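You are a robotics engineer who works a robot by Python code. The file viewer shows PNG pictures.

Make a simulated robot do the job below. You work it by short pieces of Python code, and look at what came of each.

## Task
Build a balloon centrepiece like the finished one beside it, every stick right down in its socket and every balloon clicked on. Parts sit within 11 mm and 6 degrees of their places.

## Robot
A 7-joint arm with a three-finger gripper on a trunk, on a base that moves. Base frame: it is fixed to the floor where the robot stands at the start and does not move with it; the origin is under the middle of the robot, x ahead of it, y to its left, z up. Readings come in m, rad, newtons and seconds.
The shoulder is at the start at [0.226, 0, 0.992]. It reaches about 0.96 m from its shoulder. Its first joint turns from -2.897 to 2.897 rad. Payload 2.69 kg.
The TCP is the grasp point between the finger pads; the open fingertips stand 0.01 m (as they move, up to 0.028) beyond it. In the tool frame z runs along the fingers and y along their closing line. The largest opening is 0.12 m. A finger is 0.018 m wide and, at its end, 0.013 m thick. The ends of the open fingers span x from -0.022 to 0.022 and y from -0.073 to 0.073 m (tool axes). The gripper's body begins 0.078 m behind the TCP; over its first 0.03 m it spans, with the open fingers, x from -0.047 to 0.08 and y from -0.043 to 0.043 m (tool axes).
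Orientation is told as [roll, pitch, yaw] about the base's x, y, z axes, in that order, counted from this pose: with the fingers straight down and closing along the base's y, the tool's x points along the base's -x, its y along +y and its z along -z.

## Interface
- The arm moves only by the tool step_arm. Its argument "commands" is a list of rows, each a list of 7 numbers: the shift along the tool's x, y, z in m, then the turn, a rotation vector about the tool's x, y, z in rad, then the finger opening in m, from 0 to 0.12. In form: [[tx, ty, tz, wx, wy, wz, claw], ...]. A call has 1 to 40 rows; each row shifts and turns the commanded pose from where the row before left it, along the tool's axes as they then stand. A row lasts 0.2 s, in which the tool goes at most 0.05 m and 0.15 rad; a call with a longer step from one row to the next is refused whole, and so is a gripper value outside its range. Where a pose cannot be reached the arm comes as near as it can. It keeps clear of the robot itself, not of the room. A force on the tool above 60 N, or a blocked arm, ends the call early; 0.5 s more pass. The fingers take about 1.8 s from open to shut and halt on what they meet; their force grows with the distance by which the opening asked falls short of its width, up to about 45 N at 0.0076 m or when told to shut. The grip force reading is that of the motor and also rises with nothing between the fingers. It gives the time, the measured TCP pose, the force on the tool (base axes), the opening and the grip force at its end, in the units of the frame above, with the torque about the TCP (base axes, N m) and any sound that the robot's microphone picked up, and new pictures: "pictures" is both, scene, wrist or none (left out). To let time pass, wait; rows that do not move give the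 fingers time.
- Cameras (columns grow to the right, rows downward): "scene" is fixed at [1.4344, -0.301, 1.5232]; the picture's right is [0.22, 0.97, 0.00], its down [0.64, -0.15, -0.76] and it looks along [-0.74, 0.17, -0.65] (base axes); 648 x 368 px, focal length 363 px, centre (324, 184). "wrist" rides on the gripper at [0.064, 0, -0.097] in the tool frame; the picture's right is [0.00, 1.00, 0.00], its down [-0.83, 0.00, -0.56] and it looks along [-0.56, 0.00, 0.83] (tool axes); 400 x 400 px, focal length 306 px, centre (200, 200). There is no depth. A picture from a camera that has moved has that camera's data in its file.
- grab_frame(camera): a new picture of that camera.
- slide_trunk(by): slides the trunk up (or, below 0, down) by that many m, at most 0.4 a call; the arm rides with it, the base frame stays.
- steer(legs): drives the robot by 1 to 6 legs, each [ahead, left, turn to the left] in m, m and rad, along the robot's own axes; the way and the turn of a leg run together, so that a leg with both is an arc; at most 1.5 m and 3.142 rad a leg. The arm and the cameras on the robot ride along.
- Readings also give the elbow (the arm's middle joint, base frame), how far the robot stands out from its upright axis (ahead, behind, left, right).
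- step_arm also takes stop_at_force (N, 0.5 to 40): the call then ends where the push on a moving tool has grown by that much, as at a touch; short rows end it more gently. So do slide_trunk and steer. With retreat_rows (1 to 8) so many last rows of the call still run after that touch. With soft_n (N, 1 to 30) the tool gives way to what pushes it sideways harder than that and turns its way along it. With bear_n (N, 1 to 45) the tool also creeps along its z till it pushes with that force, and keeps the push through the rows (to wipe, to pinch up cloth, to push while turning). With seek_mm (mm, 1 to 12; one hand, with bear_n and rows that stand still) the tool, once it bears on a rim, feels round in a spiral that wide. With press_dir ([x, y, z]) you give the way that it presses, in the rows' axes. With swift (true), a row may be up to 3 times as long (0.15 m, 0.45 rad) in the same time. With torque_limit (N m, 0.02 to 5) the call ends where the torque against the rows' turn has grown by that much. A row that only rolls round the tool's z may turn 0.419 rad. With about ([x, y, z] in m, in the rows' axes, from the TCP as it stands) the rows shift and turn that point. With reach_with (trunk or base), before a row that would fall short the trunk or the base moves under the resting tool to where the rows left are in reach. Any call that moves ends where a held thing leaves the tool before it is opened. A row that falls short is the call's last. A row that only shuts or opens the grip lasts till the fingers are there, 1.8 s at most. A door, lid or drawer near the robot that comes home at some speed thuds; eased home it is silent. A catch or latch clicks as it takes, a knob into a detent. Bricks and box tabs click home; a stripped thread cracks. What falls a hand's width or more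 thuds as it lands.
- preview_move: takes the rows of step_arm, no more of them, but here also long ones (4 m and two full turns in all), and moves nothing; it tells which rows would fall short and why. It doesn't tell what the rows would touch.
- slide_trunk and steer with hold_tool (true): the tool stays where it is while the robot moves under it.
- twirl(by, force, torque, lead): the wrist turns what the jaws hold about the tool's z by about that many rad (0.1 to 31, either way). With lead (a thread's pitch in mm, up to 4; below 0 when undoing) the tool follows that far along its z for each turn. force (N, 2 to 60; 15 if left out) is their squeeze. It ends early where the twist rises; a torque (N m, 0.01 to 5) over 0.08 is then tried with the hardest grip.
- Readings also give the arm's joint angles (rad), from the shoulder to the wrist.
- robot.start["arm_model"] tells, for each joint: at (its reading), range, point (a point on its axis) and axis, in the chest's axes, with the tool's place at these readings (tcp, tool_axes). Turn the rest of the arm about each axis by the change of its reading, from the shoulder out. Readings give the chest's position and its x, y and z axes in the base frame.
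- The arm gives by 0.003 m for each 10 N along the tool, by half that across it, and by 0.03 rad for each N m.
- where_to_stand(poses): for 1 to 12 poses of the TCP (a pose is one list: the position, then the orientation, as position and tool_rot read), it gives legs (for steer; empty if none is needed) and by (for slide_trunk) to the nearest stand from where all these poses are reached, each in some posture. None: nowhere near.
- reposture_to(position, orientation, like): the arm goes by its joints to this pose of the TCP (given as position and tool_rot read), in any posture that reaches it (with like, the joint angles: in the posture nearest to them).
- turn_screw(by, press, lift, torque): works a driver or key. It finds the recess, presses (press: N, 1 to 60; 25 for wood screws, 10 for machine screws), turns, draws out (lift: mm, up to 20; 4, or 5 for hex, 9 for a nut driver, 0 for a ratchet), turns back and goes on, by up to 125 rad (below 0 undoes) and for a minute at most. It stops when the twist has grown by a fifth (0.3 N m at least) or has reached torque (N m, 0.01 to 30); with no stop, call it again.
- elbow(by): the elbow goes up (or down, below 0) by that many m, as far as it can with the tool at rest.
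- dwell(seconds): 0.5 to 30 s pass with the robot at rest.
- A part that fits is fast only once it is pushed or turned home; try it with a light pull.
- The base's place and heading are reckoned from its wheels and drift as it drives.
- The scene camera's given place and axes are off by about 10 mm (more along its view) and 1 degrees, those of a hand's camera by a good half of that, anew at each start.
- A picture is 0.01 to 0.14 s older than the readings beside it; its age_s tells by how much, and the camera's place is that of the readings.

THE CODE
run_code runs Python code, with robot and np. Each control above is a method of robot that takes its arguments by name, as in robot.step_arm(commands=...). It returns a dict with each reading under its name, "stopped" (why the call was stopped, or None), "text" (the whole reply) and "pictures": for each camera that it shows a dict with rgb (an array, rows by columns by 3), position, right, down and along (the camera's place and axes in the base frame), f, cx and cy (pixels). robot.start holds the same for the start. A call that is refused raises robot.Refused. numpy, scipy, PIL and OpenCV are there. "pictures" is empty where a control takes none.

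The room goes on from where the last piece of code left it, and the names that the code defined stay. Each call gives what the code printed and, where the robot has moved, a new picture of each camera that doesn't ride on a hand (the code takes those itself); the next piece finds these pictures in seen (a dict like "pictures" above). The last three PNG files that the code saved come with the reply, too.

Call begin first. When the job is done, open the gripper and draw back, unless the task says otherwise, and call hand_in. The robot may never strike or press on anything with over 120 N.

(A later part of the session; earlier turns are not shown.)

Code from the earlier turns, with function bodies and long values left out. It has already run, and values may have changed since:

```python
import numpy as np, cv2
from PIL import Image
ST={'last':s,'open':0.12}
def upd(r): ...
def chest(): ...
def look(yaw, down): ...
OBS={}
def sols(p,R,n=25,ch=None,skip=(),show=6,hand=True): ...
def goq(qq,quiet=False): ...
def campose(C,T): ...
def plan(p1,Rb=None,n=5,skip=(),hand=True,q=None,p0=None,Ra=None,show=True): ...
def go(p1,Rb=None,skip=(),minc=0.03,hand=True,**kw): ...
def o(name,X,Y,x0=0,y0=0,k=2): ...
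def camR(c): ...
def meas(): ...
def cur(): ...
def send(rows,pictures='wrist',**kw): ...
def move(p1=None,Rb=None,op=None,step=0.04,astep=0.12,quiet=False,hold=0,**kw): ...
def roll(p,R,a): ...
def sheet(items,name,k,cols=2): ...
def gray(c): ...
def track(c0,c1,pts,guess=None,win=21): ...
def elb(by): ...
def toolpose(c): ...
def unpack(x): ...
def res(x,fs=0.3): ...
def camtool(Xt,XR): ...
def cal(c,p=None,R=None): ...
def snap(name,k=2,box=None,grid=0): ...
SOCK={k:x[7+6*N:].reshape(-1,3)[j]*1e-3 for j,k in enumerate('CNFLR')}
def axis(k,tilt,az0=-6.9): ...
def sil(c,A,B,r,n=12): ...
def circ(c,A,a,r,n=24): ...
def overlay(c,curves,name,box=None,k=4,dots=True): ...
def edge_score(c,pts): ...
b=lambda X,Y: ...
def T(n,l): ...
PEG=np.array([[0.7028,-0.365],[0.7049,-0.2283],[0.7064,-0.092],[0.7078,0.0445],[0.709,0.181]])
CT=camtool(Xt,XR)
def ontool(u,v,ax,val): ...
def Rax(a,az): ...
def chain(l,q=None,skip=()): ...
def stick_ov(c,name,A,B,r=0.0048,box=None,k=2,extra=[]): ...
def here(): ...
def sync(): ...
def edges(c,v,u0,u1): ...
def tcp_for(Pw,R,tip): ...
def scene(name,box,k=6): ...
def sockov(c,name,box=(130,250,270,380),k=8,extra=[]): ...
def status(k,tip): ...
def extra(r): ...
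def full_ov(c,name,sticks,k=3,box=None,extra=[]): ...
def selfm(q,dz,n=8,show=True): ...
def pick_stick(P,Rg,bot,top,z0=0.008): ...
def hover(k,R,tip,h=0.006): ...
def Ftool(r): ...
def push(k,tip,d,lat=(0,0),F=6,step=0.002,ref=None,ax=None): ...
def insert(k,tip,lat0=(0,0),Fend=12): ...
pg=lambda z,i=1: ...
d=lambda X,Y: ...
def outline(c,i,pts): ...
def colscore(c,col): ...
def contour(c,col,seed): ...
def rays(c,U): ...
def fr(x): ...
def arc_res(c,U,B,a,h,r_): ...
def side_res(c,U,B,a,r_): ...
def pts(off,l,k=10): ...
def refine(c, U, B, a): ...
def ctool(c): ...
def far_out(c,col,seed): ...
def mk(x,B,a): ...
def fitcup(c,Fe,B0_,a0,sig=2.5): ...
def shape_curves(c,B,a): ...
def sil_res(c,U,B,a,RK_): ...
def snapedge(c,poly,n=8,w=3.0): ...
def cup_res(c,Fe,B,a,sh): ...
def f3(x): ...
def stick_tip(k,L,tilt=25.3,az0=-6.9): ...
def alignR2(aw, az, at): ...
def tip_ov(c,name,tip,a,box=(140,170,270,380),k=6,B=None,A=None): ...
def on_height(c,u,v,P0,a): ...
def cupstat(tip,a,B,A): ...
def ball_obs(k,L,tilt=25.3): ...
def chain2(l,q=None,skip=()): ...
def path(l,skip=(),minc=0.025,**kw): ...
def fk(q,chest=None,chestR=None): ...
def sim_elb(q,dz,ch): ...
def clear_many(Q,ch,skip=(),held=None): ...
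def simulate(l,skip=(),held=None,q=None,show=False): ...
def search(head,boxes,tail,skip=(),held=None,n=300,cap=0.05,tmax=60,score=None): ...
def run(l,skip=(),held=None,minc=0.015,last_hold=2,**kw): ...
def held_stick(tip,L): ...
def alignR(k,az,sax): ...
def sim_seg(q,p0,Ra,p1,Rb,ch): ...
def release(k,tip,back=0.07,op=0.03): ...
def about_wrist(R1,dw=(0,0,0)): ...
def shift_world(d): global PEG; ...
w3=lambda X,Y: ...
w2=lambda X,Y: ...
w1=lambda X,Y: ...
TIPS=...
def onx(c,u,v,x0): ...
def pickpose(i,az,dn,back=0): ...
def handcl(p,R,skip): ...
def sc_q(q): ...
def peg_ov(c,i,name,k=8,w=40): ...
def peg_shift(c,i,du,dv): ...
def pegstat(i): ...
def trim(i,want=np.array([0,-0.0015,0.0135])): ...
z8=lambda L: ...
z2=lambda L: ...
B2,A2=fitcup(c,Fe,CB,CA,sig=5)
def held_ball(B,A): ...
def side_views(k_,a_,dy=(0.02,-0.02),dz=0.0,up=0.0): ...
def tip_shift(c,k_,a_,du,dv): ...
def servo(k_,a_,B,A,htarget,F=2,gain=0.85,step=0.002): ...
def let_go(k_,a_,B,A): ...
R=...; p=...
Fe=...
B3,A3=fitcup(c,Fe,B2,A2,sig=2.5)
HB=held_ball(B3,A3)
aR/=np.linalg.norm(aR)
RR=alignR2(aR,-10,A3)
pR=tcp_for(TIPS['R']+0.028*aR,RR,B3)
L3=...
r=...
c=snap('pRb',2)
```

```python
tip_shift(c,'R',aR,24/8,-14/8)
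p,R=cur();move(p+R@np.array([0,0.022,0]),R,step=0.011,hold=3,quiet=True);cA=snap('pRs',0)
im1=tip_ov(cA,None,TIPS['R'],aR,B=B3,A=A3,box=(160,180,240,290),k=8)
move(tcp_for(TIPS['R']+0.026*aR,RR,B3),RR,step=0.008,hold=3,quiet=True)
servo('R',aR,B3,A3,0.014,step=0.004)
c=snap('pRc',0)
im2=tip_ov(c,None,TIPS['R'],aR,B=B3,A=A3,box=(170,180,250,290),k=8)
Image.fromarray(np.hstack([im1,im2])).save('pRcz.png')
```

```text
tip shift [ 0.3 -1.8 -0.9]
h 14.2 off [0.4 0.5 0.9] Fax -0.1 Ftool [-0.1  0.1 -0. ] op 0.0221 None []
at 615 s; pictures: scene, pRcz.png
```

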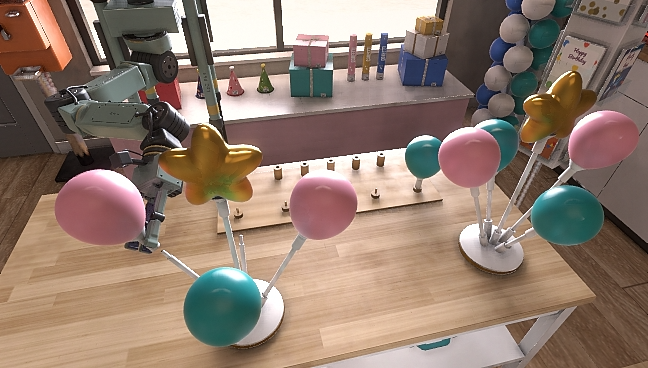

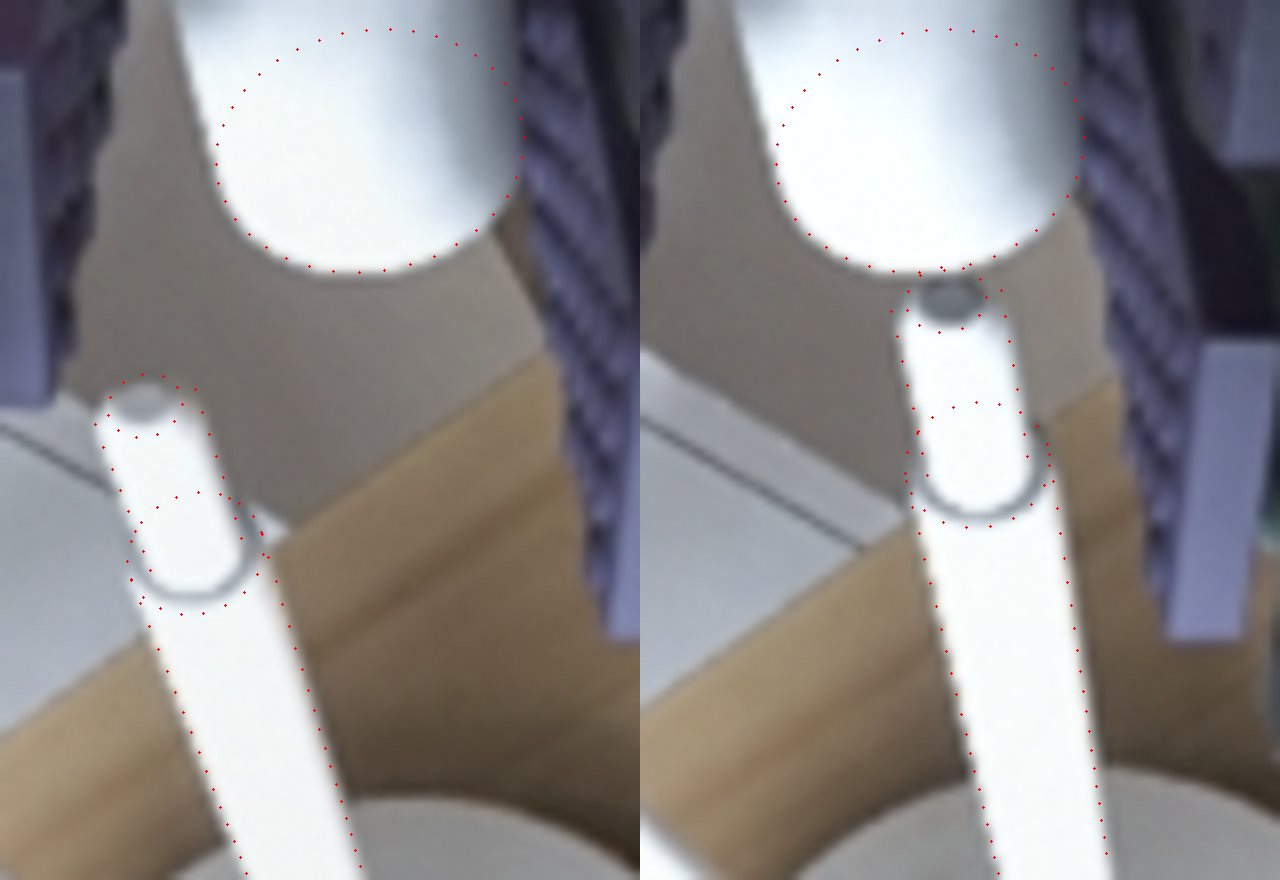

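```python
tip_shift(c,'R',aR,0,-0.5)
for ht in (0.009,0.005,0.001,-0.004,-0.009,-0.014):
    r,h,off,fa=servo('R',aR,B3,A3,ht,gain=0.7)
    if r['stopped'] or fa>1.5: break
c=snap('pRe',0)
tip_ov(c,'pRez.png',TIPS['R'],aR,B=B3,A=A3,box=(160,160,260,300),k=6);
```

```text
tip shift [ 0.3 -0.1 -0. ]
h 10.3 off [-0.2 -1.  -0.2] Fax -0.0 Ftool [-0.  -0.  -0.1] op 0.0221 None []
h 3.2 off [-0.1  0.7 -0.6] Fax -0.0 Ftool [0.  0.1 0.1] op 0.0221 None []
h 1.3 off [ 0.  -0.5  0.3] Fax -0.1 Ftool [-0.  -0.2  0.2] op 0.0221 None []
h -2.6 off [-0.  -0.7  0.2] Fax 0.1 Ftool [0.2 0.1 0.2] op 0.0221 None []
h -10.4 off [-0.1  0.1 -0.3] Fax -0.1 Ftool [-0.2 -0.2 -0.1] op 0.0221 None []
h -12.3 off [ 0.  -0.5  0.3] Fax -0.2 Ftool [-0.2 -0.2  0.1] op 0.0221 None []
at 624 s; pictures: scene, pRez.png
```

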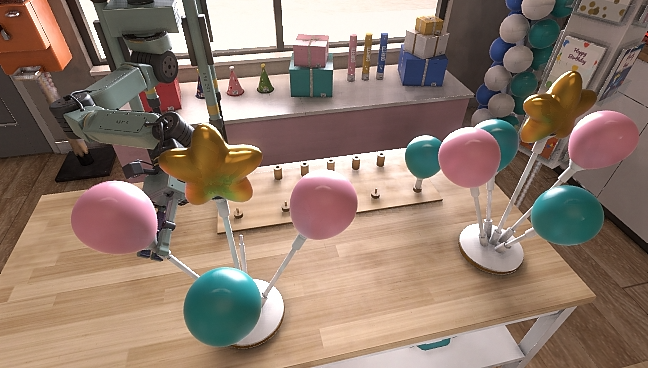

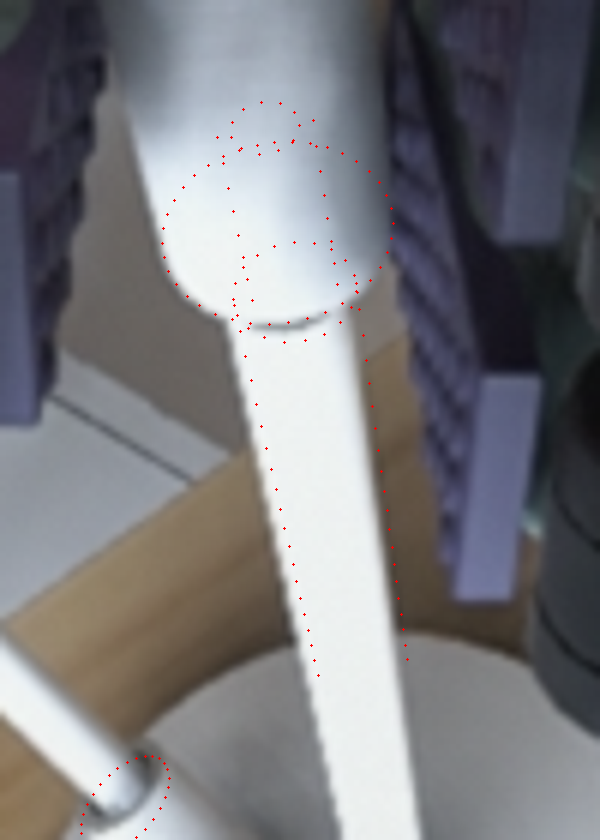

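```python
ok=False
for ht in (-0.017,-0.0205,-0.022,-0.0235):
    r,h,off,fa=servo('R',aR,B3,A3,ht,gain=0.5,F=5)
    if 'snap' in r['text']: ok=True
    if r['stopped'] or fa>4.5 or ok: break
if ok: let_go('R',aR,B3,A3)
c=snap('pRf',2)
```

```text
h -17.4 off [-0.2 -0.2 -0.6] Fax 0.1 Ftool [ 0.1  0.2 -0. ] op 0.0221 None []
h -20.4 off [0.2 1.1 0.2] Fax 1.0 Ftool [ 1.  -1.7  0.4] op 0.0221 None ['heard: snap']
cup above tip -20.3 off [0.2 0.9 0.1] axis err mrad [-2. -3. -4.]
press [ 3.3 -2.3 -0.5] -0.02027219791253873 None ['mean force: [0.9, -0.27, 3.96]']
cup above tip -20.1 off [ 0.   0.6 -0.3] axis err mrad [-1. -0. -3.]
unload [ 0.8 -1.4  0.5] -0.020060642371358173 ['mean force: [1.07, 0.43, 1.22]']
0.0257 [ 0.2 -0.7  0.1] ['mean force: [0.37, 0.4, 0.47]']
0.0456 [ 0.1 -0.2 -0.2] ['mean force: [-0.07, 0.07, 0.25]']
t 635.3 p [0.9128, -0.4796, 1.0337] rot [-0.999, 0.86, 1.852] F [-0.4, 0.0, 0.1] T [-0.02, -0.02, -0.02] op 0.0456 g 0.1 
   q [0.565, 1.613, -1.401, 1.707, 0.471, -1.381, -1.196] elb [0.5137, -0.7485, 1.0557] trunk [-0.613, 0.0] stop None {}
   err mm/mrad [array([ 1.4, -0.9, -0.9]), array([ 2.8, -1.9,  0.6]), array([ 1.6, -0.4, -1. ])]
['mean force: [0.19, -0.27, 0.55]']
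at 635 s; pictures: scene, pRf.png
```

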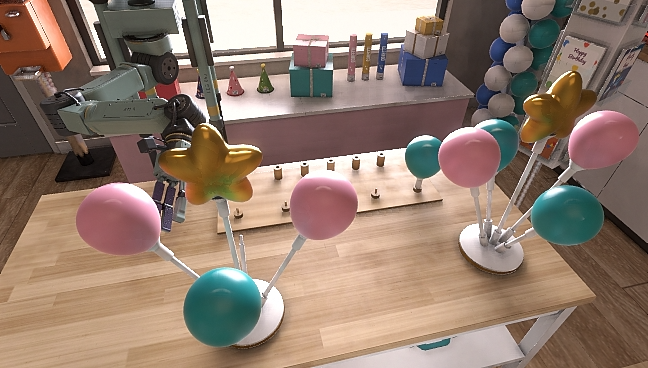

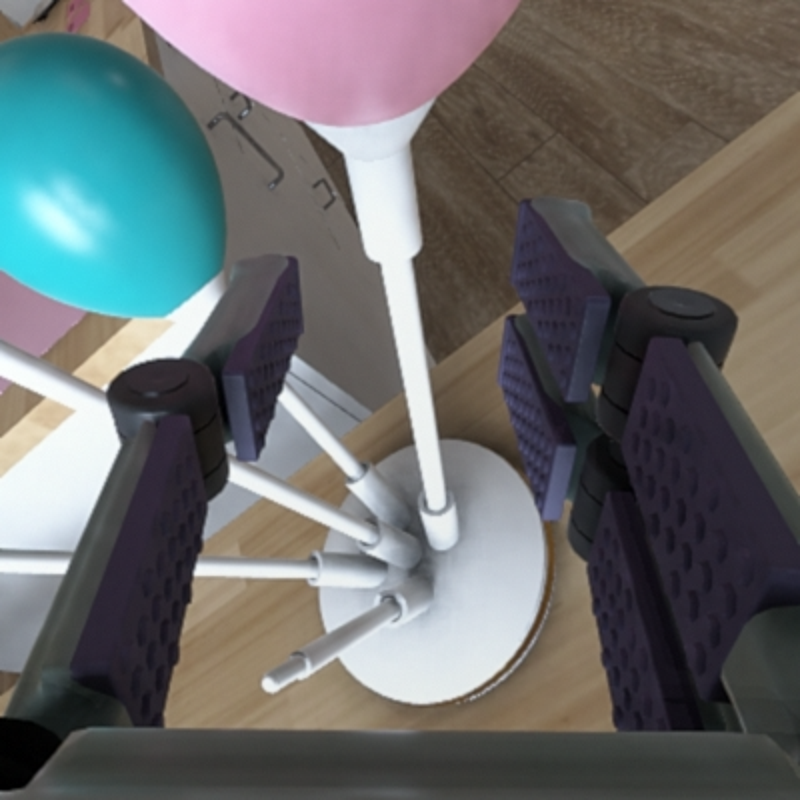

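```python
_chest=chest
def with_stand(d):
    global chest
    chest=(lambda: (_chest()[0]+np.array(d),_chest()[1])) if d is not None else _chest
aN=TIPS['N']-SOCK['N'];aN/=np.linalg.norm(aN);print(aN)
OBS['b4']=(np.array([*PEG[4],0.89]),np.array([*PEG[4],0.918]),0.056)
for i in range(5): OBS['p%d'%i]=(np.array([*PEG[i],0.79]),np.array([*PEG[i],0.813]),0.004)
for az in (60,62,64): print(az,handcl(*pickpose(4,az,16.5),['b4','p4']))
p,R=cur()
home=[(p+[-0.1,0.02,0.02],R),(np.array([0.70,-0.33,1.05]),look(30,18))]
out=simulate(home,(),None,show=True);qh=out[2]
dS=np.array([0,0.135,0]);with_stand(dS)
sv=cur();ST['cp'],ST['cR']=home[-1][0]+dS,home[-1][1]
pre=pickpose(4,62,16.5,0.095);pre=(pre[0]+[0,0,0.008],pre[1]);fin=pickpose(4,62,16.5)
LP4=[(np.array([0.69,-0.03,1.02]),look(50,18)),(pre[0]+[0,-0.02,0.07],pre[1]),0.1,pre,fin]
out=simulate(LP4,('b4','p4'),None,q=qh,show=True);q4=out[2]
ST['cp'],ST['cR']=fin
for az in (-10,5,20,35,50):
    RN=alignR2(aN,az,A3);pN=tcp_for(TIPS['N']+0.028*aN,RN,B3)
    L2=[(fin[0]+[0,0,0.06],fin[1]),(np.array([0.68,0.05,1.03]),look(55,16)),(np.array([0.72,-0.3,1.02]),look(20,10)),(pN-0.1*RN[:,2]+[0,0,0.02],RN),(pN,RN),(pN-0.048*aN,RN),(pN-0.048*aN-0.07*RN[:,2],RN)]
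    print(az,RN[:,2].round(2));out=simulate(L2,('N','b4','p4'),HB,q=q4,show=True)
ST['cp'],ST['cR']=sv;with_stand(None)
```

```text
[-0.4228  0.0352  0.9055]
60 (np.float64(0.009), 'h2')
62 (np.float64(0.011), 'h2')
64 (np.float64(0.01), 'p3')
   [ 0.811 -0.459  1.055] [ 0.62  1.65 -1.34  2.02  0.53 -1.64 -1.1 ] elb [ 0.5  -0.76  1.07] margin 0.37 (np.float64(0.02361052471248614), 'BR')
   [ 0.7  -0.33  1.05] [ 0.77  1.81 -1.4   2.32  0.64 -1.04 -1.71] elb [ 0.46 -0.8   1.13] margin 0.24 (np.float64(0.11052961935715358), 'BR')
   [ 0.69 -0.03  1.02] [ 0.42  1.76 -1.53  2.06  0.59 -0.78 -1.83] elb [ 0.53 -0.56  1.1 ] margin 0.25 (np.float64(0.1670765206494162), 'model')
   [0.665 0.058 0.927] [ 0.24  1.55 -1.66  1.91  0.35 -0.59 -1.87] elb [ 0.55 -0.5   1.02] margin 0.42 (np.float64(0.08694678917052574), 'h2')
   0.1 [ 0.18  1.85 -1.89  1.91  0.08 -0.52 -1.29] elb [ 0.54 -0.48  1.12] margin 0.31 (np.float64(0.08694414666246174), 'h2')
   [0.665 0.078 0.857] [ 0.11  1.67 -1.94  1.82 -0.06 -0.56 -1.3 ] elb [ 0.55 -0.46  1.06] margin 0.34 (np.float64(0.023672419883614376), 'h3')
   [0.707 0.159 0.822] [-0.12  1.56 -1.95  1.43 -0.08 -0.42 -1.3 ] elb [ 0.55 -0.37  1.02] margin 0.50 (np.float64(0.007334146342563047), 'table')
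-10 [ 0.98 -0.17  0.14]
   [0.707 0.159 0.882] [-0.12  1.72 -1.96  1.48  0.06 -0.42 -1.3 ] elb [ 0.55 -0.38  1.07] margin 0.45 (np.float64(0.017744062924656696), 'table')
   [0.68 0.05 1.03] [ 0.22  1.98 -1.71  1.91  0.48 -0.61 -1.53] elb [ 0.53 -0.49  1.17] margin 0.18 (np.float64(0.0244350543686489), 'model')
   [ 0.72 -0.3   1.02] [ 1.    1.91 -1.61  2.44  0.23 -1.01 -1.35] elb [ 0.4  -0.71  1.15] margin 0.13 (np.float64(0.09850150766374494), 'model')
   [ 0.786 -0.341  0.994] [ 0.67  1.64 -1.82  2.18 -0.2  -1.69 -1.15] elb [ 0.49 -0.65  1.05] margin 0.13 (np.float64(0.08310950268317356), 'h0')
   [ 0.884 -0.358  0.988] [ 0.63  1.63 -1.82  1.87 -0.2  -1.44 -1.1 ] elb [ 0.5  -0.63  1.05] margin 0.35 (np.float64(0.07727110028605053), 'C')
   [ 0.904 -0.36   0.945] [ 0.59  1.56 -1.88  1.77 -0.28 -1.4  -1.04] elb [ 0.51 -0.62  1.02] margin 0.55 (np.float64(0.0507936985746814), 'p0')
   [ 0.836 -0.348  0.935] [ 0.63  1.55 -1.91  1.98 -0.31 -1.58 -1.07] elb [ 0.5  -0.63  1.01] margin 0.43 (np.float64(0.046920421120069764), 'h0')
5 [0.99 0.09 0.14]
   [0.707 0.159 0.882] [-0.12  1.72 -1.96  1.48  0.06 -0.42 -1.3 ] elb [ 0.55 -0.38  1.07] margin 0.45 (np.float64(0.017744062924656696), 'table')
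   [0.68 0.05 1.03] [ 0.22  1.98 -1.71  1.91  0.48 -0.61 -1.53] elb [ 0.53 -0.49  1.17] margin 0.18 (np.float64(0.0244350543686489), 'model')
   [ 0.72 -0.3   1.02] [ 1.    1.91 -1.61  2.44  0.23 -1.01 -1.35] elb [ 0.4  -0.71  1.15] margin 0.13 (np.float64(0.09850150766374494), 'model')
   [ 0.785 -0.37   0.995] [ 0.95  1.62 -1.81  2.27 -0.33 -1.26 -1.22] elb [ 0.43 -0.72  1.05] margin 0.14 (np.float64(0.1158602973450243), 'p0')
   [ 0.884 -0.362  0.989] [ 0.8   1.6  -1.8   1.93 -0.33 -1.08 -1.16] elb [ 0.47 -0.68  1.04] margin 0.34 (np.float64(0.07727106756886529), 'C')
   [ 0.904 -0.363  0.945] [ 0.76  1.53 -1.85  1.82 -0.44 -1.05 -1.11] elb [ 0.47 -0.67  1.01] margin 0.58 (np.float64(0.04185978010129714), 'p0')
   [ 0.835 -0.369  0.936] [ 0.87  1.52 -1.9   2.06 -0.47 -1.18 -1.15] elb [ 0.45 -0.7   1.  ] margin 0.51 (np.float64(0.045345124578268114), 'p0')
20 [0.93 0.34 0.1 ]
   [0.707 0.159 0.882] [-0.12  1.72 -1.96  1.48  0.06 -0.42 -1.3 ] elb [ 0.55 -0.38  1.07] margin 0.45 (np.float64(0.017744062924656696), 'table')
   [0.68 0.05 1.03] [ 0.22  1.98 -1.71  1.91  0.48 -0.61 -1.53] elb [ 0.53 -0.49  1.17] margin 0.18 (np.float64(0.0244350543686489), 'model')
   [ 0.72 -0.3   1.02] [ 1.    1.91 -1.61  2.44  0.23 -1.01 -1.35] elb [ 0.4  -0.71  1.15] margin 0.13 (np.float64(0.09850150766374494), 'model')
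   [ 0.792 -0.399  0.999] [ 1.18  1.56 -1.74  2.22 -0.42 -0.71 -1.29] elb [ 0.36 -0.77  1.02] margin 0.14 (np.float64(0.12835986551046522), 'p0')
   [ 0.885 -0.365  0.989] [ 0.94  1.52 -1.72  1.9  -0.43 -0.64 -1.26] elb [ 0.43 -0.72  1.01] margin 0.38 (np.float64(0.07727106309831705), 'C')
   [ 0.905 -0.367  0.946] [ 0.9   1.41 -1.73  1.8  -0.56 -0.59 -1.23] elb [ 0.44 -0.7   0.97] margin 0.67 (np.float64(0.05648584058676652), 'C')
   [ 0.84  -0.391  0.939] [ 1.08  1.4  -1.79  2.02 -0.59 -0.65 -1.26] elb [ 0.39 -0.74  0.97] margin 0.55 (np.float64(0.06931542574047886), 'C')
35 [0.82 0.57 0.04]
   [0.707 0.159 0.882] [-0.12  1.72 -1.96  1.48  0.06 -0.42 -1.3 ] elb [ 0.55 -0.38  1.07] margin 0.45 (np.float64(0.017744062924656696), 'table')
   [0.68 0.05 1.03] [ 0.22  1.98 -1.71  1.91  0.48 -0.61 -1.53] elb [ 0.53 -0.49  1.17] margin 0.18 (np.float64(0.0244350543686489), 'model')
   [ 0.72 -0.3   1.02] [ 1.    1.91 -1.61  2.44  0.23 -1.01 -1.35] elb [ 0.4  -0.71  1.15] margin 0.13 (np.float64(0.09850150766374494), 'model')
   [ 0.805 -0.425  1.006] [ 1.28  1.48 -1.62  2.04 -0.38 -0.14 -1.43] elb [ 0.32 -0.78  1.  ] margin 0.14 (np.float64(0.12661381899688146), 'BR')
   [ 0.887 -0.368  0.99 ] [ 1.    1.44 -1.6   1.79 -0.4  -0.16 -1.44] elb [ 0.41 -0.73  0.99] margin 0.55 (np.float64(0.07596295919422687), 'C')
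   [ 0.907 -0.37   0.947] [ 0.96  1.31 -1.58  1.68 -0.48 -0.09 -1.49] elb [ 0.42 -0.71  0.94] margin 0.75 (np.float64(0.05523817187090954), 'C')
   [ 0.85  -0.41   0.944] [ 1.16  1.3  -1.63  1.87 -0.49 -0.09 -1.5 ] elb [ 0.36 -0.75  0.94] margin 0.69 (np.float64(0.06710495949191843), 'C')
50 [ 0.64  0.76 -0.05]
   [0.707 0.159 0.882] [-0.12  1.72 -1.96  1.48  0.06 -0.42 -1.3 ] elb [ 0.55 -0.38  1.07] margin 0.45 (np.float64(0.017744062924656696), 'table')
   [0.68 0.05 1.03] [ 0.22  1.98 -1.71  1.91  0.48 -0.61 -1.53] elb [ 0.53 -0.49  1.17] margin 0.18 (np.float64(0.0244350543686489), 'model')
   [ 0.72 -0.3   1.02] [ 1.    1.91 -1.61  2.44  0.23 -1.01 -1.35] elb [ 0.4  -0.71  1.15] margin 0.13 (np.float64(0.09850150766374494), 'model')
   [ 0.825 -0.447  1.017] [ 1.23  1.54 -1.56  1.76 -0.23  0.37 -1.59] elb [ 0.34 -0.77  1.02] margin 0.15 (np.float64(0.1017398937792256), 'BR')
   [ 0.89  -0.37   0.991] [ 0.97  1.5  -1.58  1.59 -0.25  0.28 -1.62] elb [ 0.42 -0.72  1.01] margin 0.63 (np.float64(0.07335149607337783), 'C')
   [ 0.91  -0.372  0.948] [ 0.92  1.4  -1.57  1.48 -0.28  0.33 -1.69] elb [ 0.43 -0.71  0.97] margin 0.69 (np.float64(0.05266497135605261), 'C')
   [ 0.865 -0.425  0.952] [ 1.1   1.4  -1.59  1.61 -0.28  0.38 -1.69] elb [ 0.38 -0.75  0.97] margin 0.76 (np.float64(0.06252378804676982), 'C')
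at 635 s; pictures: none, as the robot has not moved
```

```python
r=run(home,(),None,step=0.03,astep=0.1)
if r:
    r=upd(robot.steer(legs=[[0,0.135,0]]));sync();print(r['text'])
```

```text
0 cl 0.024 [0.614, 1.639, -1.349, 2.014, 0.513, -1.63, -1.105] elb [0.4991, -0.7647, 1.0691] None []
1 cl 0.111 [0.768, 1.799, -1.405, 2.32, 0.623, -1.037, -1.723] elb [0.4632, -0.8022, 1.1257] None []
time: 641.0
position: [0.7042, -0.2024, 1.0497]
tool_rot: [0.011, 1.258, -2.605]
force: [-0.2, -0.6, 0.1]
wrist_torque: [-0.02, -0.02, 0.02]
opening: 0.0456
grip_force: 0.1
joint angles: [0.768, 1.799, -1.405, 2.32, 0.623, -1.037, -1.723]
elbow: [0.467, -0.6732, 1.1272]
trunk travel left (down, up): [-0.616, -0.002]
robot x, y, heading: [-0.0359, -0.4442, -0.023]
stands out: [0.776, 0.306, 0.306, 0.306]
chest position: [0.0966, -0.4484, 1.0382]
chest axes: [[0.9998, -0.0212, 0.0], [0.0212, 0.9998, 0.0004], [0.0, -0.0004, 1.0]]
at 641 s; pictures: scene
```

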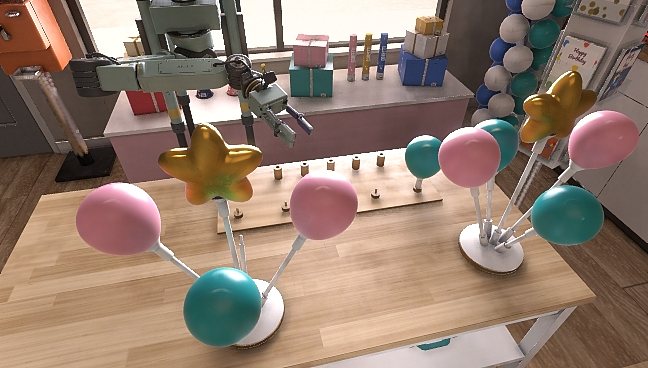

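```python
LP4=[(np.array([0.69,-0.03,1.02]),look(50,18)),(pre[0]+[0,-0.02,0.06],pre[1]),0.07]
print(simulate(LP4+[pre,fin],('b4','p4'),None,show=True)[:2])
r=run(LP4,(),None,step=0.03,astep=0.1,minc=0.012)
c=snap('pk4h',2);peg_ov(c,4,'pk4hz.png');
```

```text
[ 0.69 -0.03  1.02] [ 0.4   1.75 -1.53  2.06  0.58 -0.79 -1.83] elb [ 0.53 -0.56  1.1 ] margin 0.26 (np.float64(0.16707652311167392), 'model')
   [0.665 0.058 0.917] [ 0.22  1.52 -1.67  1.89  0.32 -0.6  -1.86] elb [ 0.55 -0.5   1.02] margin 0.44 (np.float64(0.07779806515750622), 'h2')
   0.07 [ 0.18  1.73 -1.83  1.89  0.15 -0.55 -1.48] elb [ 0.55 -0.49  1.09] margin 0.43 (np.float64(0.07805754861024398), 'h2')
   [0.665 0.078 0.857] [ 0.12  1.58 -1.87  1.8   0.02 -0.56 -1.48] elb [ 0.56 -0.47  1.03] margin 0.47 (np.float64(0.023394994491358276), 'h3')
   [0.707 0.159 0.822] [-0.12  1.48 -1.86  1.41 -0.   -0.42 -1.48] elb [ 0.55 -0.38  1.  ] margin 0.60 (np.float64(0.0073341895312269145), 'table')
(np.float64(0.0072096092804077305), np.float64(0.2595936862429591))
0 cl 0.140 [0.401, 1.747, -1.531, 2.056, 0.574, -0.789, -1.829] elb [0.5323, -0.5614, 1.1031] None []
1 cl 0.036 [0.22, 1.518, -1.676, 1.888, 0.307, -0.597, -1.855] elb [0.5521, -0.5015, 1.017] None []
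elbow [0.19, 1.696, -1.81, 1.89, 0.166, -0.553, -1.527] [0.5531, -0.4922, 1.0775] None
box 148 102
at 646 s; pictures: scene, pk4h.png, pk4hz.png
```

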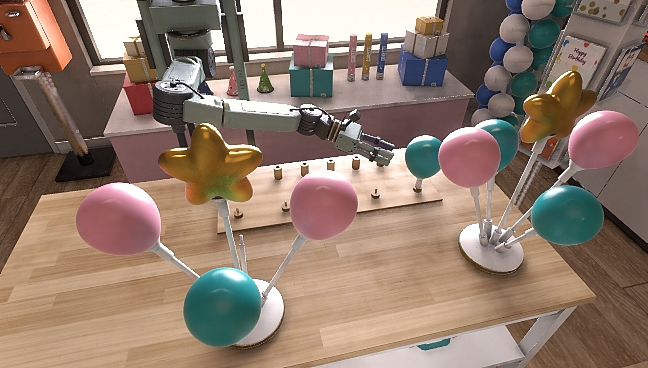

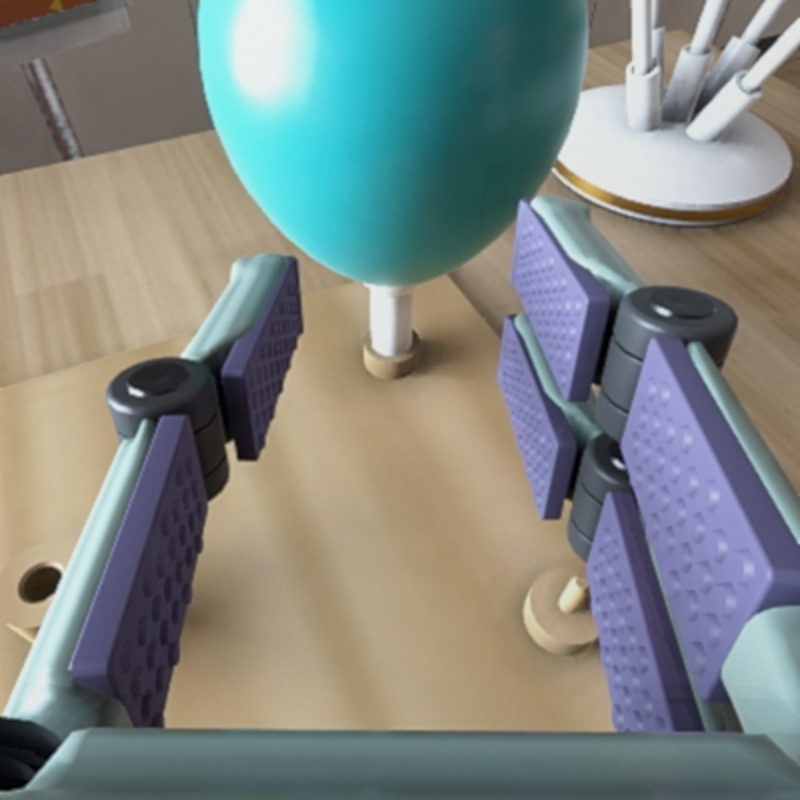

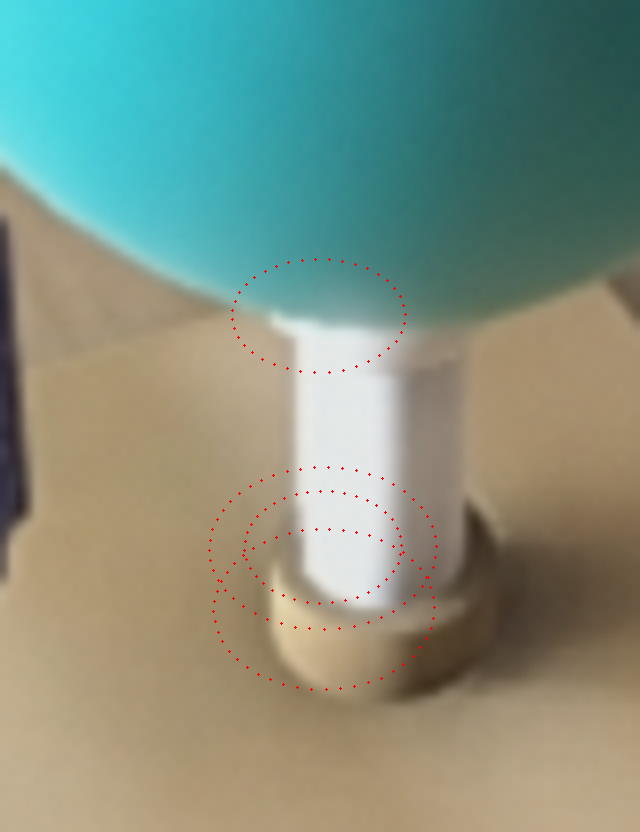

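```python
d_=peg_shift(c,4,61/8,4/8);d3=np.r_[d_,0]
shift_world(d3)
for k_ in TIPS: TIPS[k_]=TIPS[k_]+d3
pre=pickpose(4,62,16.5,0.095);pre=(pre[0]+[0,0,0.008],pre[1])
r=run([pre],(),None,step=0.012,minc=0.012)
c=snap('pk4a',2);peg_ov(c,4,'pk4az.png');
```

```text
shift [ 5.9546 -3.7181]
0 cl 0.023 [0.136, 1.545, -1.848, 1.796, 0.031, -0.552, -1.532] elb [0.5553, -0.4707, 1.0193] None []
box 161 60
at 647 s; pictures: scene, pk4a.png, pk4az.png
```

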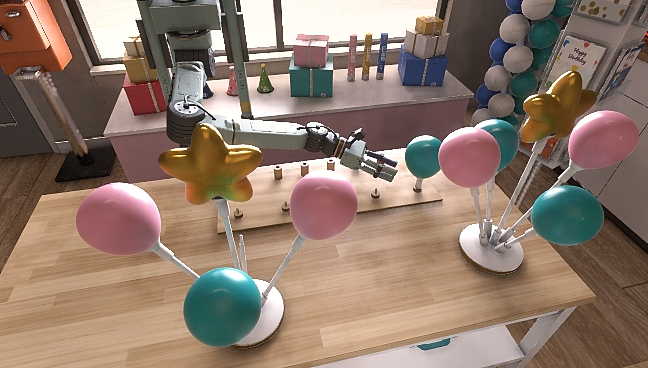

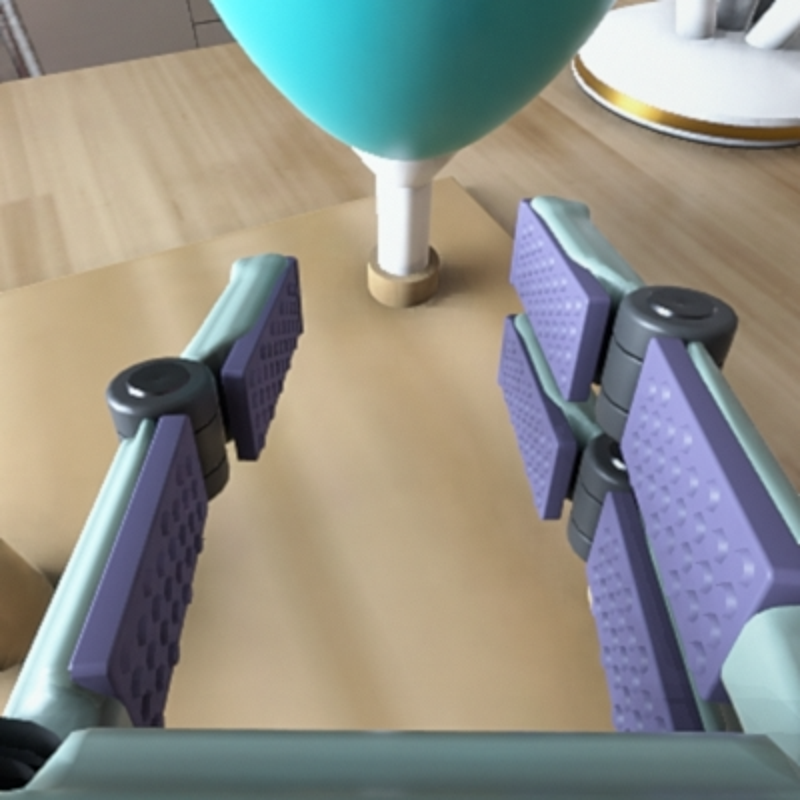

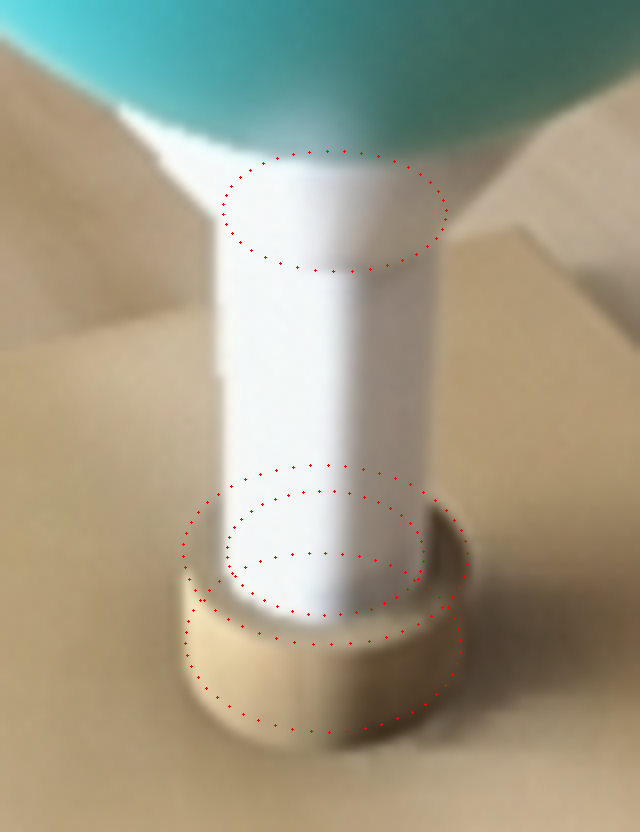

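```python
d_=peg_shift(c,4,0,5/8);PEG[4:]=PEG[4:]+d_
mid=pickpose(4,62,16.5,0.03)
r=move(mid[0]+[0,0,0.002],mid[1],step=0.006,hold=3,stop_at_force=2.5);print(extra(r))
if not r['stopped']:
    sync();fin=pickpose(4,62,16.5)
    r=move(fin[0],fin[1],step=0.004,hold=3,stop_at_force=2.5);print(extra(r))
v=pegstat(4)
c=snap('pk4c',2);peg_ov(c,4,'pk4cz.png',k=7,w=50);
```

```text
shift [-0.3399 -0.6409]
t 650.8 p [0.6988, 0.1287, 0.8323] rot [0.001, 1.284, -2.059] F [0.1, -0.6, -0.5] T [0.0, -0.02, -0.02] op 0.0456 g 0.0 
   q [-0.019, 1.487, -1.845, 1.541, 0.016, -0.461, -1.529] elb [0.5554, -0.4139, 0.9996] trunk [-0.616, -0.002] stop None {}
   err mm/mrad [array([-0.7, -0.3, -0.6]), array([ 0.9, -0.8, -0.5]), array([-0.2,  0.6, -1.6])]
['mean force: [-0.08, 0.21, -0.21]']
t 653.1 p [0.7117, 0.1534, 0.8226] rot [0.001, 1.284, -2.059] F [0.6, -0.3, 0.4] T [0.01, 0.01, 0.0] op 0.0456 g 0.1 
   q [-0.096, 1.464, -1.84, 1.408, 0.012, -0.408, -1.527] elb [0.5485, -0.3883, 0.992] trunk [-0.616, -0.002] stop None {}
   err mm/mrad [array([-1.3, -1. ,  0.3]), array([ 0.9, -0.8, -0.5]), array([-1.1, -0.4,  1.8])]
['mean force: [-0.04, 0.0, -0.17]']
cup in tool [-0.7 -0.7 14.9] want (0,-1.5,13.5)
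box 150 108
at 653 s; pictures: scene, pk4c.png, pk4cz.png
```

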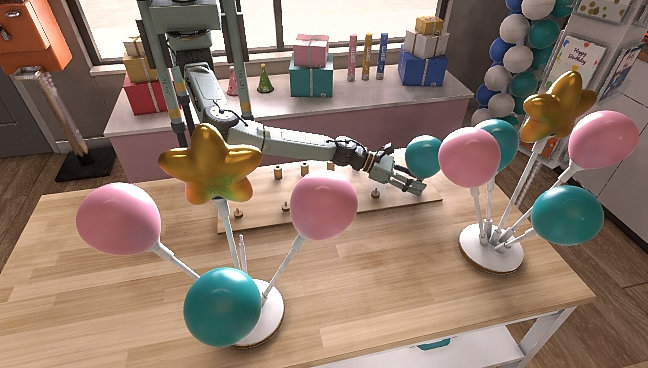

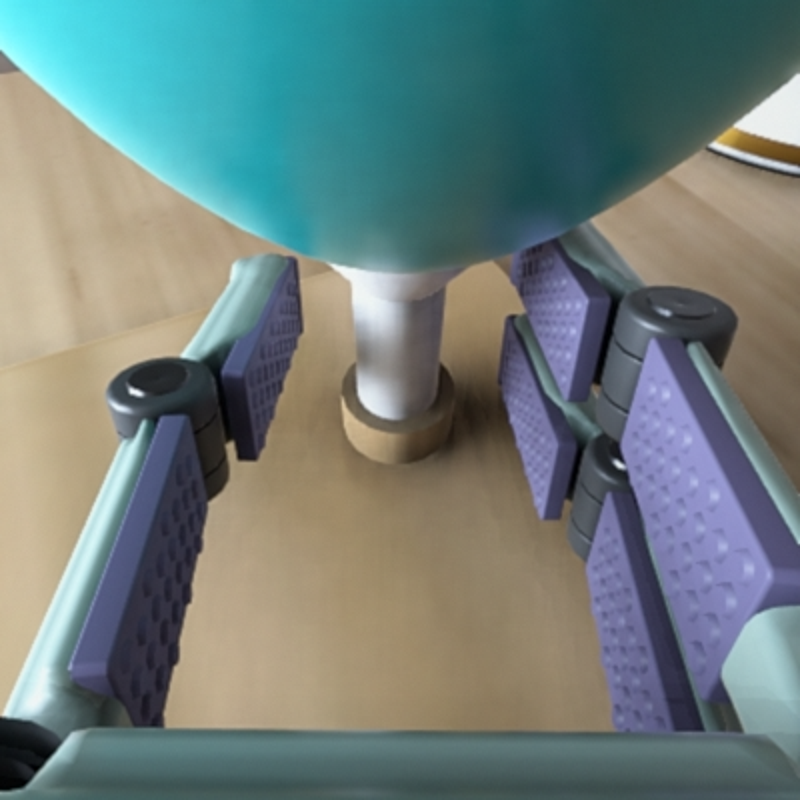

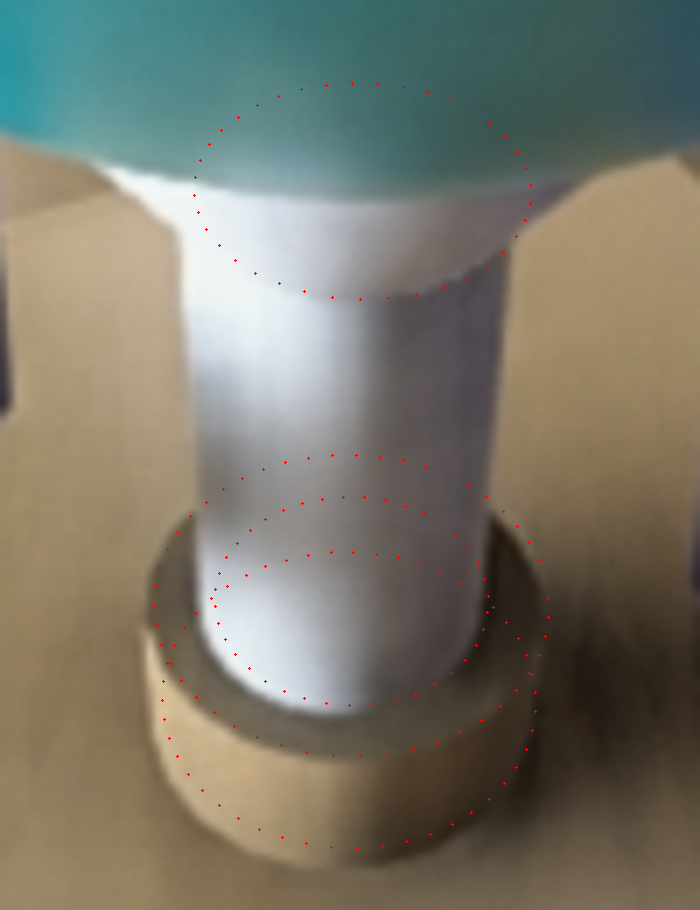

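```python
for op in (0.034,0.028,0.0232):
    r=send([[0,0,0,0,0,0,op]]*4);print(op,r['opening'],r['grip_force'],Ftool(r).round(1))
    if r['grip_force']>2: break
pegstat(4)
if r['grip_force']<2 and np.linalg.norm(Ftool(r))<2:
    sync();p,R=cur()
    r=move(p+[0,0,0.011],R,step=0.0015,hold=3,stop_at_force=2);print(extra(r))
c=snap('pk4e',2)
```

```text
0.034 0.0338 0.0 [-0.1 -0.   0.1]
0.028 0.0276 0.1 [ 0.1 -0.  -0. ]
0.0232 0.0236 0.1 [ 0.  -0.3 -0. ]
cup in tool [-0.7 -0.7 14.9] want (0,-1.5,13.5)
t 659.1 p [0.7137, 0.1538, 0.8354] rot [-0.001, 1.284, -2.06] F [-1.1, 0.5, -0.5] T [0.03, 0.04, 0.05] op 0.0244 g 1.0 
   q [-0.096, 1.496, -1.843, 1.417, 0.042, -0.408, -1.525] elb [0.5514, -0.3866, 1.0025] trunk [-0.616, -0.002] stop None {}
   err mm/mrad [array([2. , 0.1, 1. ]), array([ 0. ,  0.4, -0. ]), array([ 2.4,  0.2, -0.3])]
['mean force: [-0.55, 0.43, 0.08]']
at 659 s; pictures: scene, pk4e.png
```

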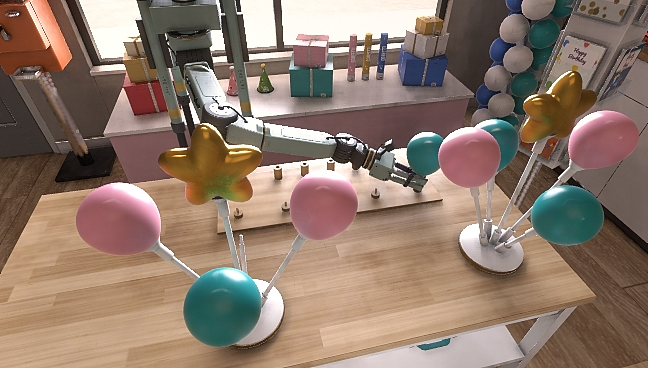

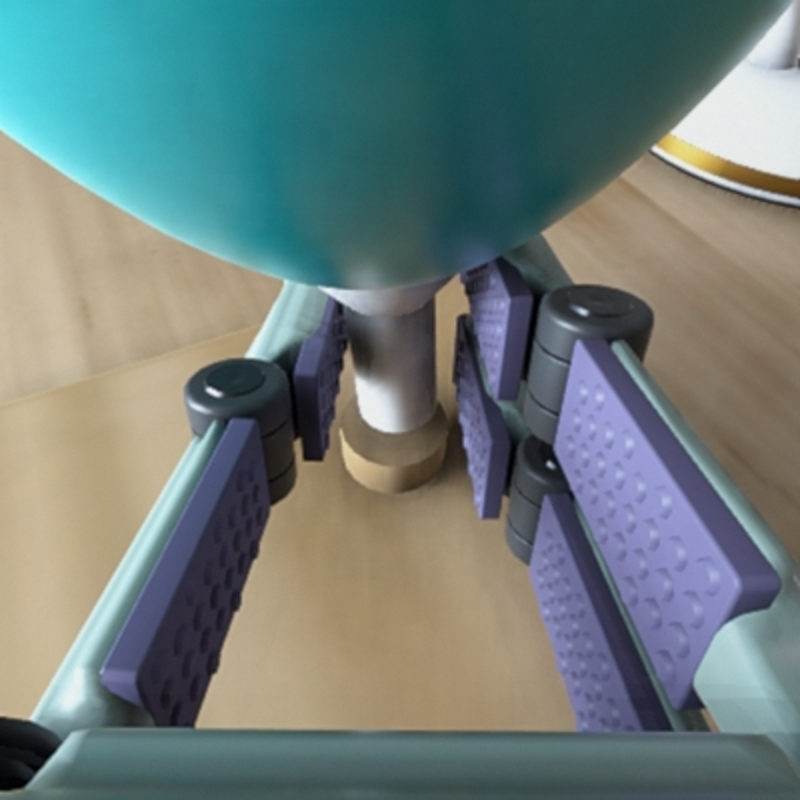

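```python
p,R=cur();move(p+R@np.array([0,-0.0015,0])+[0,0,0.002],R,step=0.0015,hold=3,stop_at_force=2,quiet=True)
p,R=here();print((R.T@(np.array([*PEG[4],p[2]])-p)*1000).round(1))
r=send([[0,0,0,0,0,0,0.020]]*4);print(r['opening'],r['grip_force'],Ftool(r).round(1))
p,R=cur()
r=move(p+[0,0,0.007],R,step=0.0015,hold=3,stop_at_force=2.5);print(extra(r))
if not r['stopped'] and np.linalg.norm(Ftool(r))<2.5:
    r=move(p+[0,0,0.026],R,step=0.002,hold=3,stop_at_force=2.5);print(extra(r))
    if not r['stopped'] and np.linalg.norm(Ftool(r))<1.5:
        r=send([[0,0,0,0,0,0,0.0155]]*5);print(r['opening'],r['grip_force'],Ftool(r).round(1))
        p,R=cur();r=move(p+[0,0,0.03],R,step=0.01,hold=2,quiet=True)
c=snap('pk4g',2)
overlay(c,[circ(CT,B2,A2,0.009,50),circ(CT,B2+0.034*A2,A2,0.009,50)],'pk4gz.png',(150,120,250,230),8);
```

```text
[ 3.5 -0.7 11.8]
0.0222 8.6 [-0.1 -1.7  0.1]
t 663.4 p [0.7125, 0.1556, 0.8418] rot [0.003, 1.284, -2.057] F [0.5, -0.4, -0.8] T [0.0, 0.01, 0.0] op 0.0222 g 8.1 
   q [-0.099, 1.517, -1.847, 1.426, 0.063, -0.414, -1.525] elb [0.5517, -0.3879, 1.008] trunk [-0.616, -0.002] stop None {}
   err mm/mrad [array([ 2.1,  1.2, -1.6]), array([-0.5, -0.6, -0.8]), array([ 1.3, -0.5,  0.1])]
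['mean force: [-0.08, -0.01, -0.23]']
t 666.1 p [0.7129, 0.1549, 0.8602] rot [0.003, 1.284, -2.057] F [-0.7, -0.2, 0.2] T [0.01, -0.02, -0.03] op 0.0222 g 7.9 
   q [-0.096, 1.564, -1.854, 1.445, 0.106, -0.417, -1.525] elb [0.5499, -0.3863, 1.0251] trunk [-0.616, -0.002] stop None {}
   err mm/mrad [array([ 2.5,  0.5, -2.2]), array([-0.5, -0.6, -0.8]), array([ 2.7,  1.3, -1.3])]
['mean force: [0.13, 0.21, -0.02]']
0.0219 26.1 [-0.1  0.1 -0. ]
at 669 s; pictures: scene, pk4g.png, pk4gz.png
```

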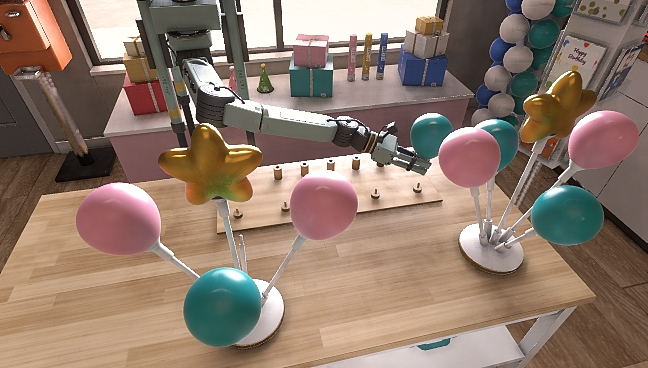

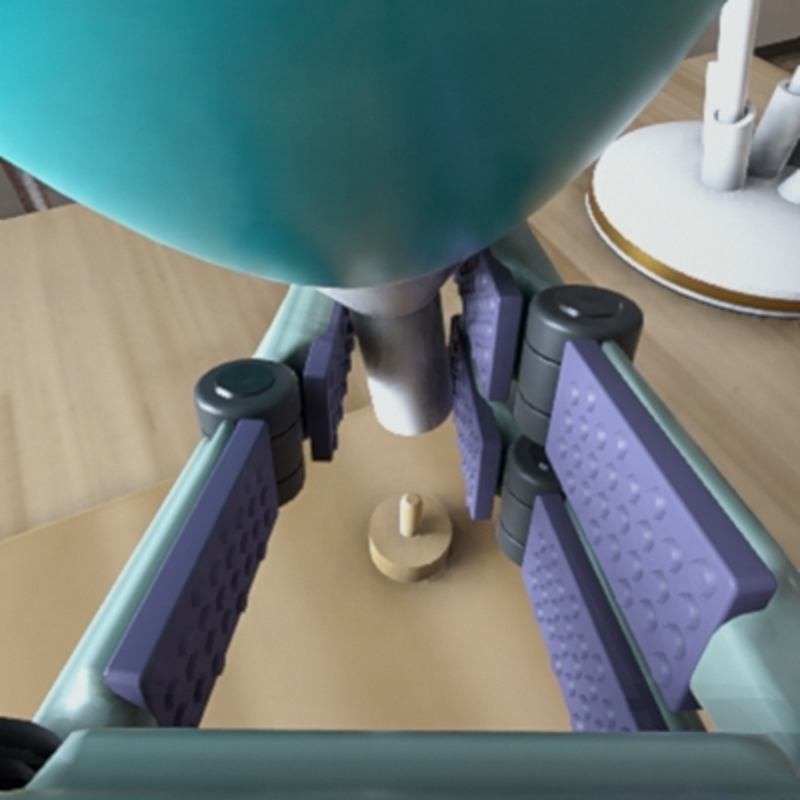

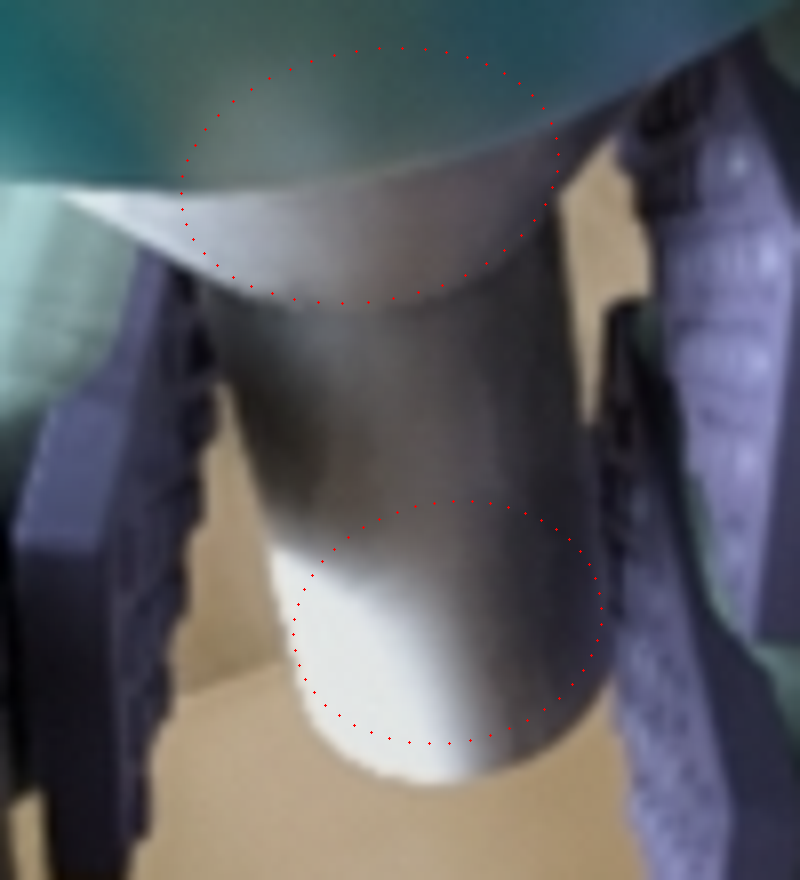

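```python
Fe={'bot':snapedge(c,z8([(305,710),(350,762),(435,786),(530,757),(603,690)]),10,1.5),
 'side':np.vstack([snapedge(c,z8([(232,400),(260,500),(286,630)]),4,1.5),snapedge(c,z8([(562,215),(573,310),(586,410)]),3,1.5)]),
 'jun':snapedge(c,z8([(215,282),(290,306),(370,310),(450,293),(520,250)]),6,1.5),
 'out':np.vstack([snapedge(c,z2([(4,160),(100,214),(200,260),(270,280)]),8,3),snapedge(c,z2([(530,212),(600,148),(670,72),(720,5)]),8,3)])}
B4,A4=fitcup(c,Fe,B2,A2,sig=4)
overlay(c,[circ(CT,B4,A4,0.009,50),circ(CT,B4+0.034*A4,A4,0.009,50)]+shape_curves(CT,B4,A4)[2:],'pk4gz.png',(0,0,400,240),3)
OBS.pop('b4',None);HB=held_ball(B4,A4)
aN=TIPS['N']-SOCK['N'];aN/=np.linalg.norm(aN)
RN=alignR2(aN,10,A4);pN=tcp_for(TIPS['N']+0.03*aN,RN,B4);print(RN[:,2])
L4=[(np.array([0.67,0.03,1.0]),look(55,16)),(np.array([0.74,-0.3,1.02]),look(20,8)),(pN-0.08*RN[:,2]+[0,0,0.02],RN),(pN,RN)]
print(simulate(L4+[(pN-0.05*aN,RN)],('N',),HB,show=True)[:2])
```

```text
fit [ -1.3   0.5  -2.1 -10.6  57.6] +- [0.3 0.1 0.4 1.  1.3] res 0.97 
B [-0.0226  0.0023  0.0181] a [ 0.9592 -0.1532 -0.2374] pitch 13.9 roll 8.8
[0.9681 0.1707 0.1832]
   [0.67 0.03 1.  ] [ 0.25  1.92 -1.74  1.99  0.36 -0.66 -1.47] elb [ 0.53 -0.51  1.16] margin 0.24 (np.float64(0.026139962729579136), 'model')
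   [ 0.74 -0.3   1.02] [ 0.96  1.89 -1.65  2.38  0.15 -1.   -1.32] elb [ 0.42 -0.71  1.15] margin 0.18 (np.float64(0.11372683518480059), 'model')
   [ 0.813 -0.38   0.996] [ 0.98  1.57 -1.82  2.17 -0.47 -1.07 -1.18] elb [ 0.42 -0.73  1.03] margin 0.19 (np.float64(0.1074397695002211), 'table')
   [ 0.89  -0.366  0.991] [ 0.83  1.55 -1.79  1.9  -0.48 -0.96 -1.13] elb [ 0.46 -0.7   1.02] margin 0.44 (np.float64(0.07813748356395958), 'C')
   [ 0.911 -0.368  0.945] [ 0.79  1.47 -1.84  1.78 -0.59 -0.92 -1.07] elb [ 0.47 -0.68  0.99] margin 0.64 (np.float64(0.034977048345851636), 'p0')
(np.float64(0.026139962729579136), np.float64(0.181972375171493))
at 669 s; pictures: pk4gz.png
```

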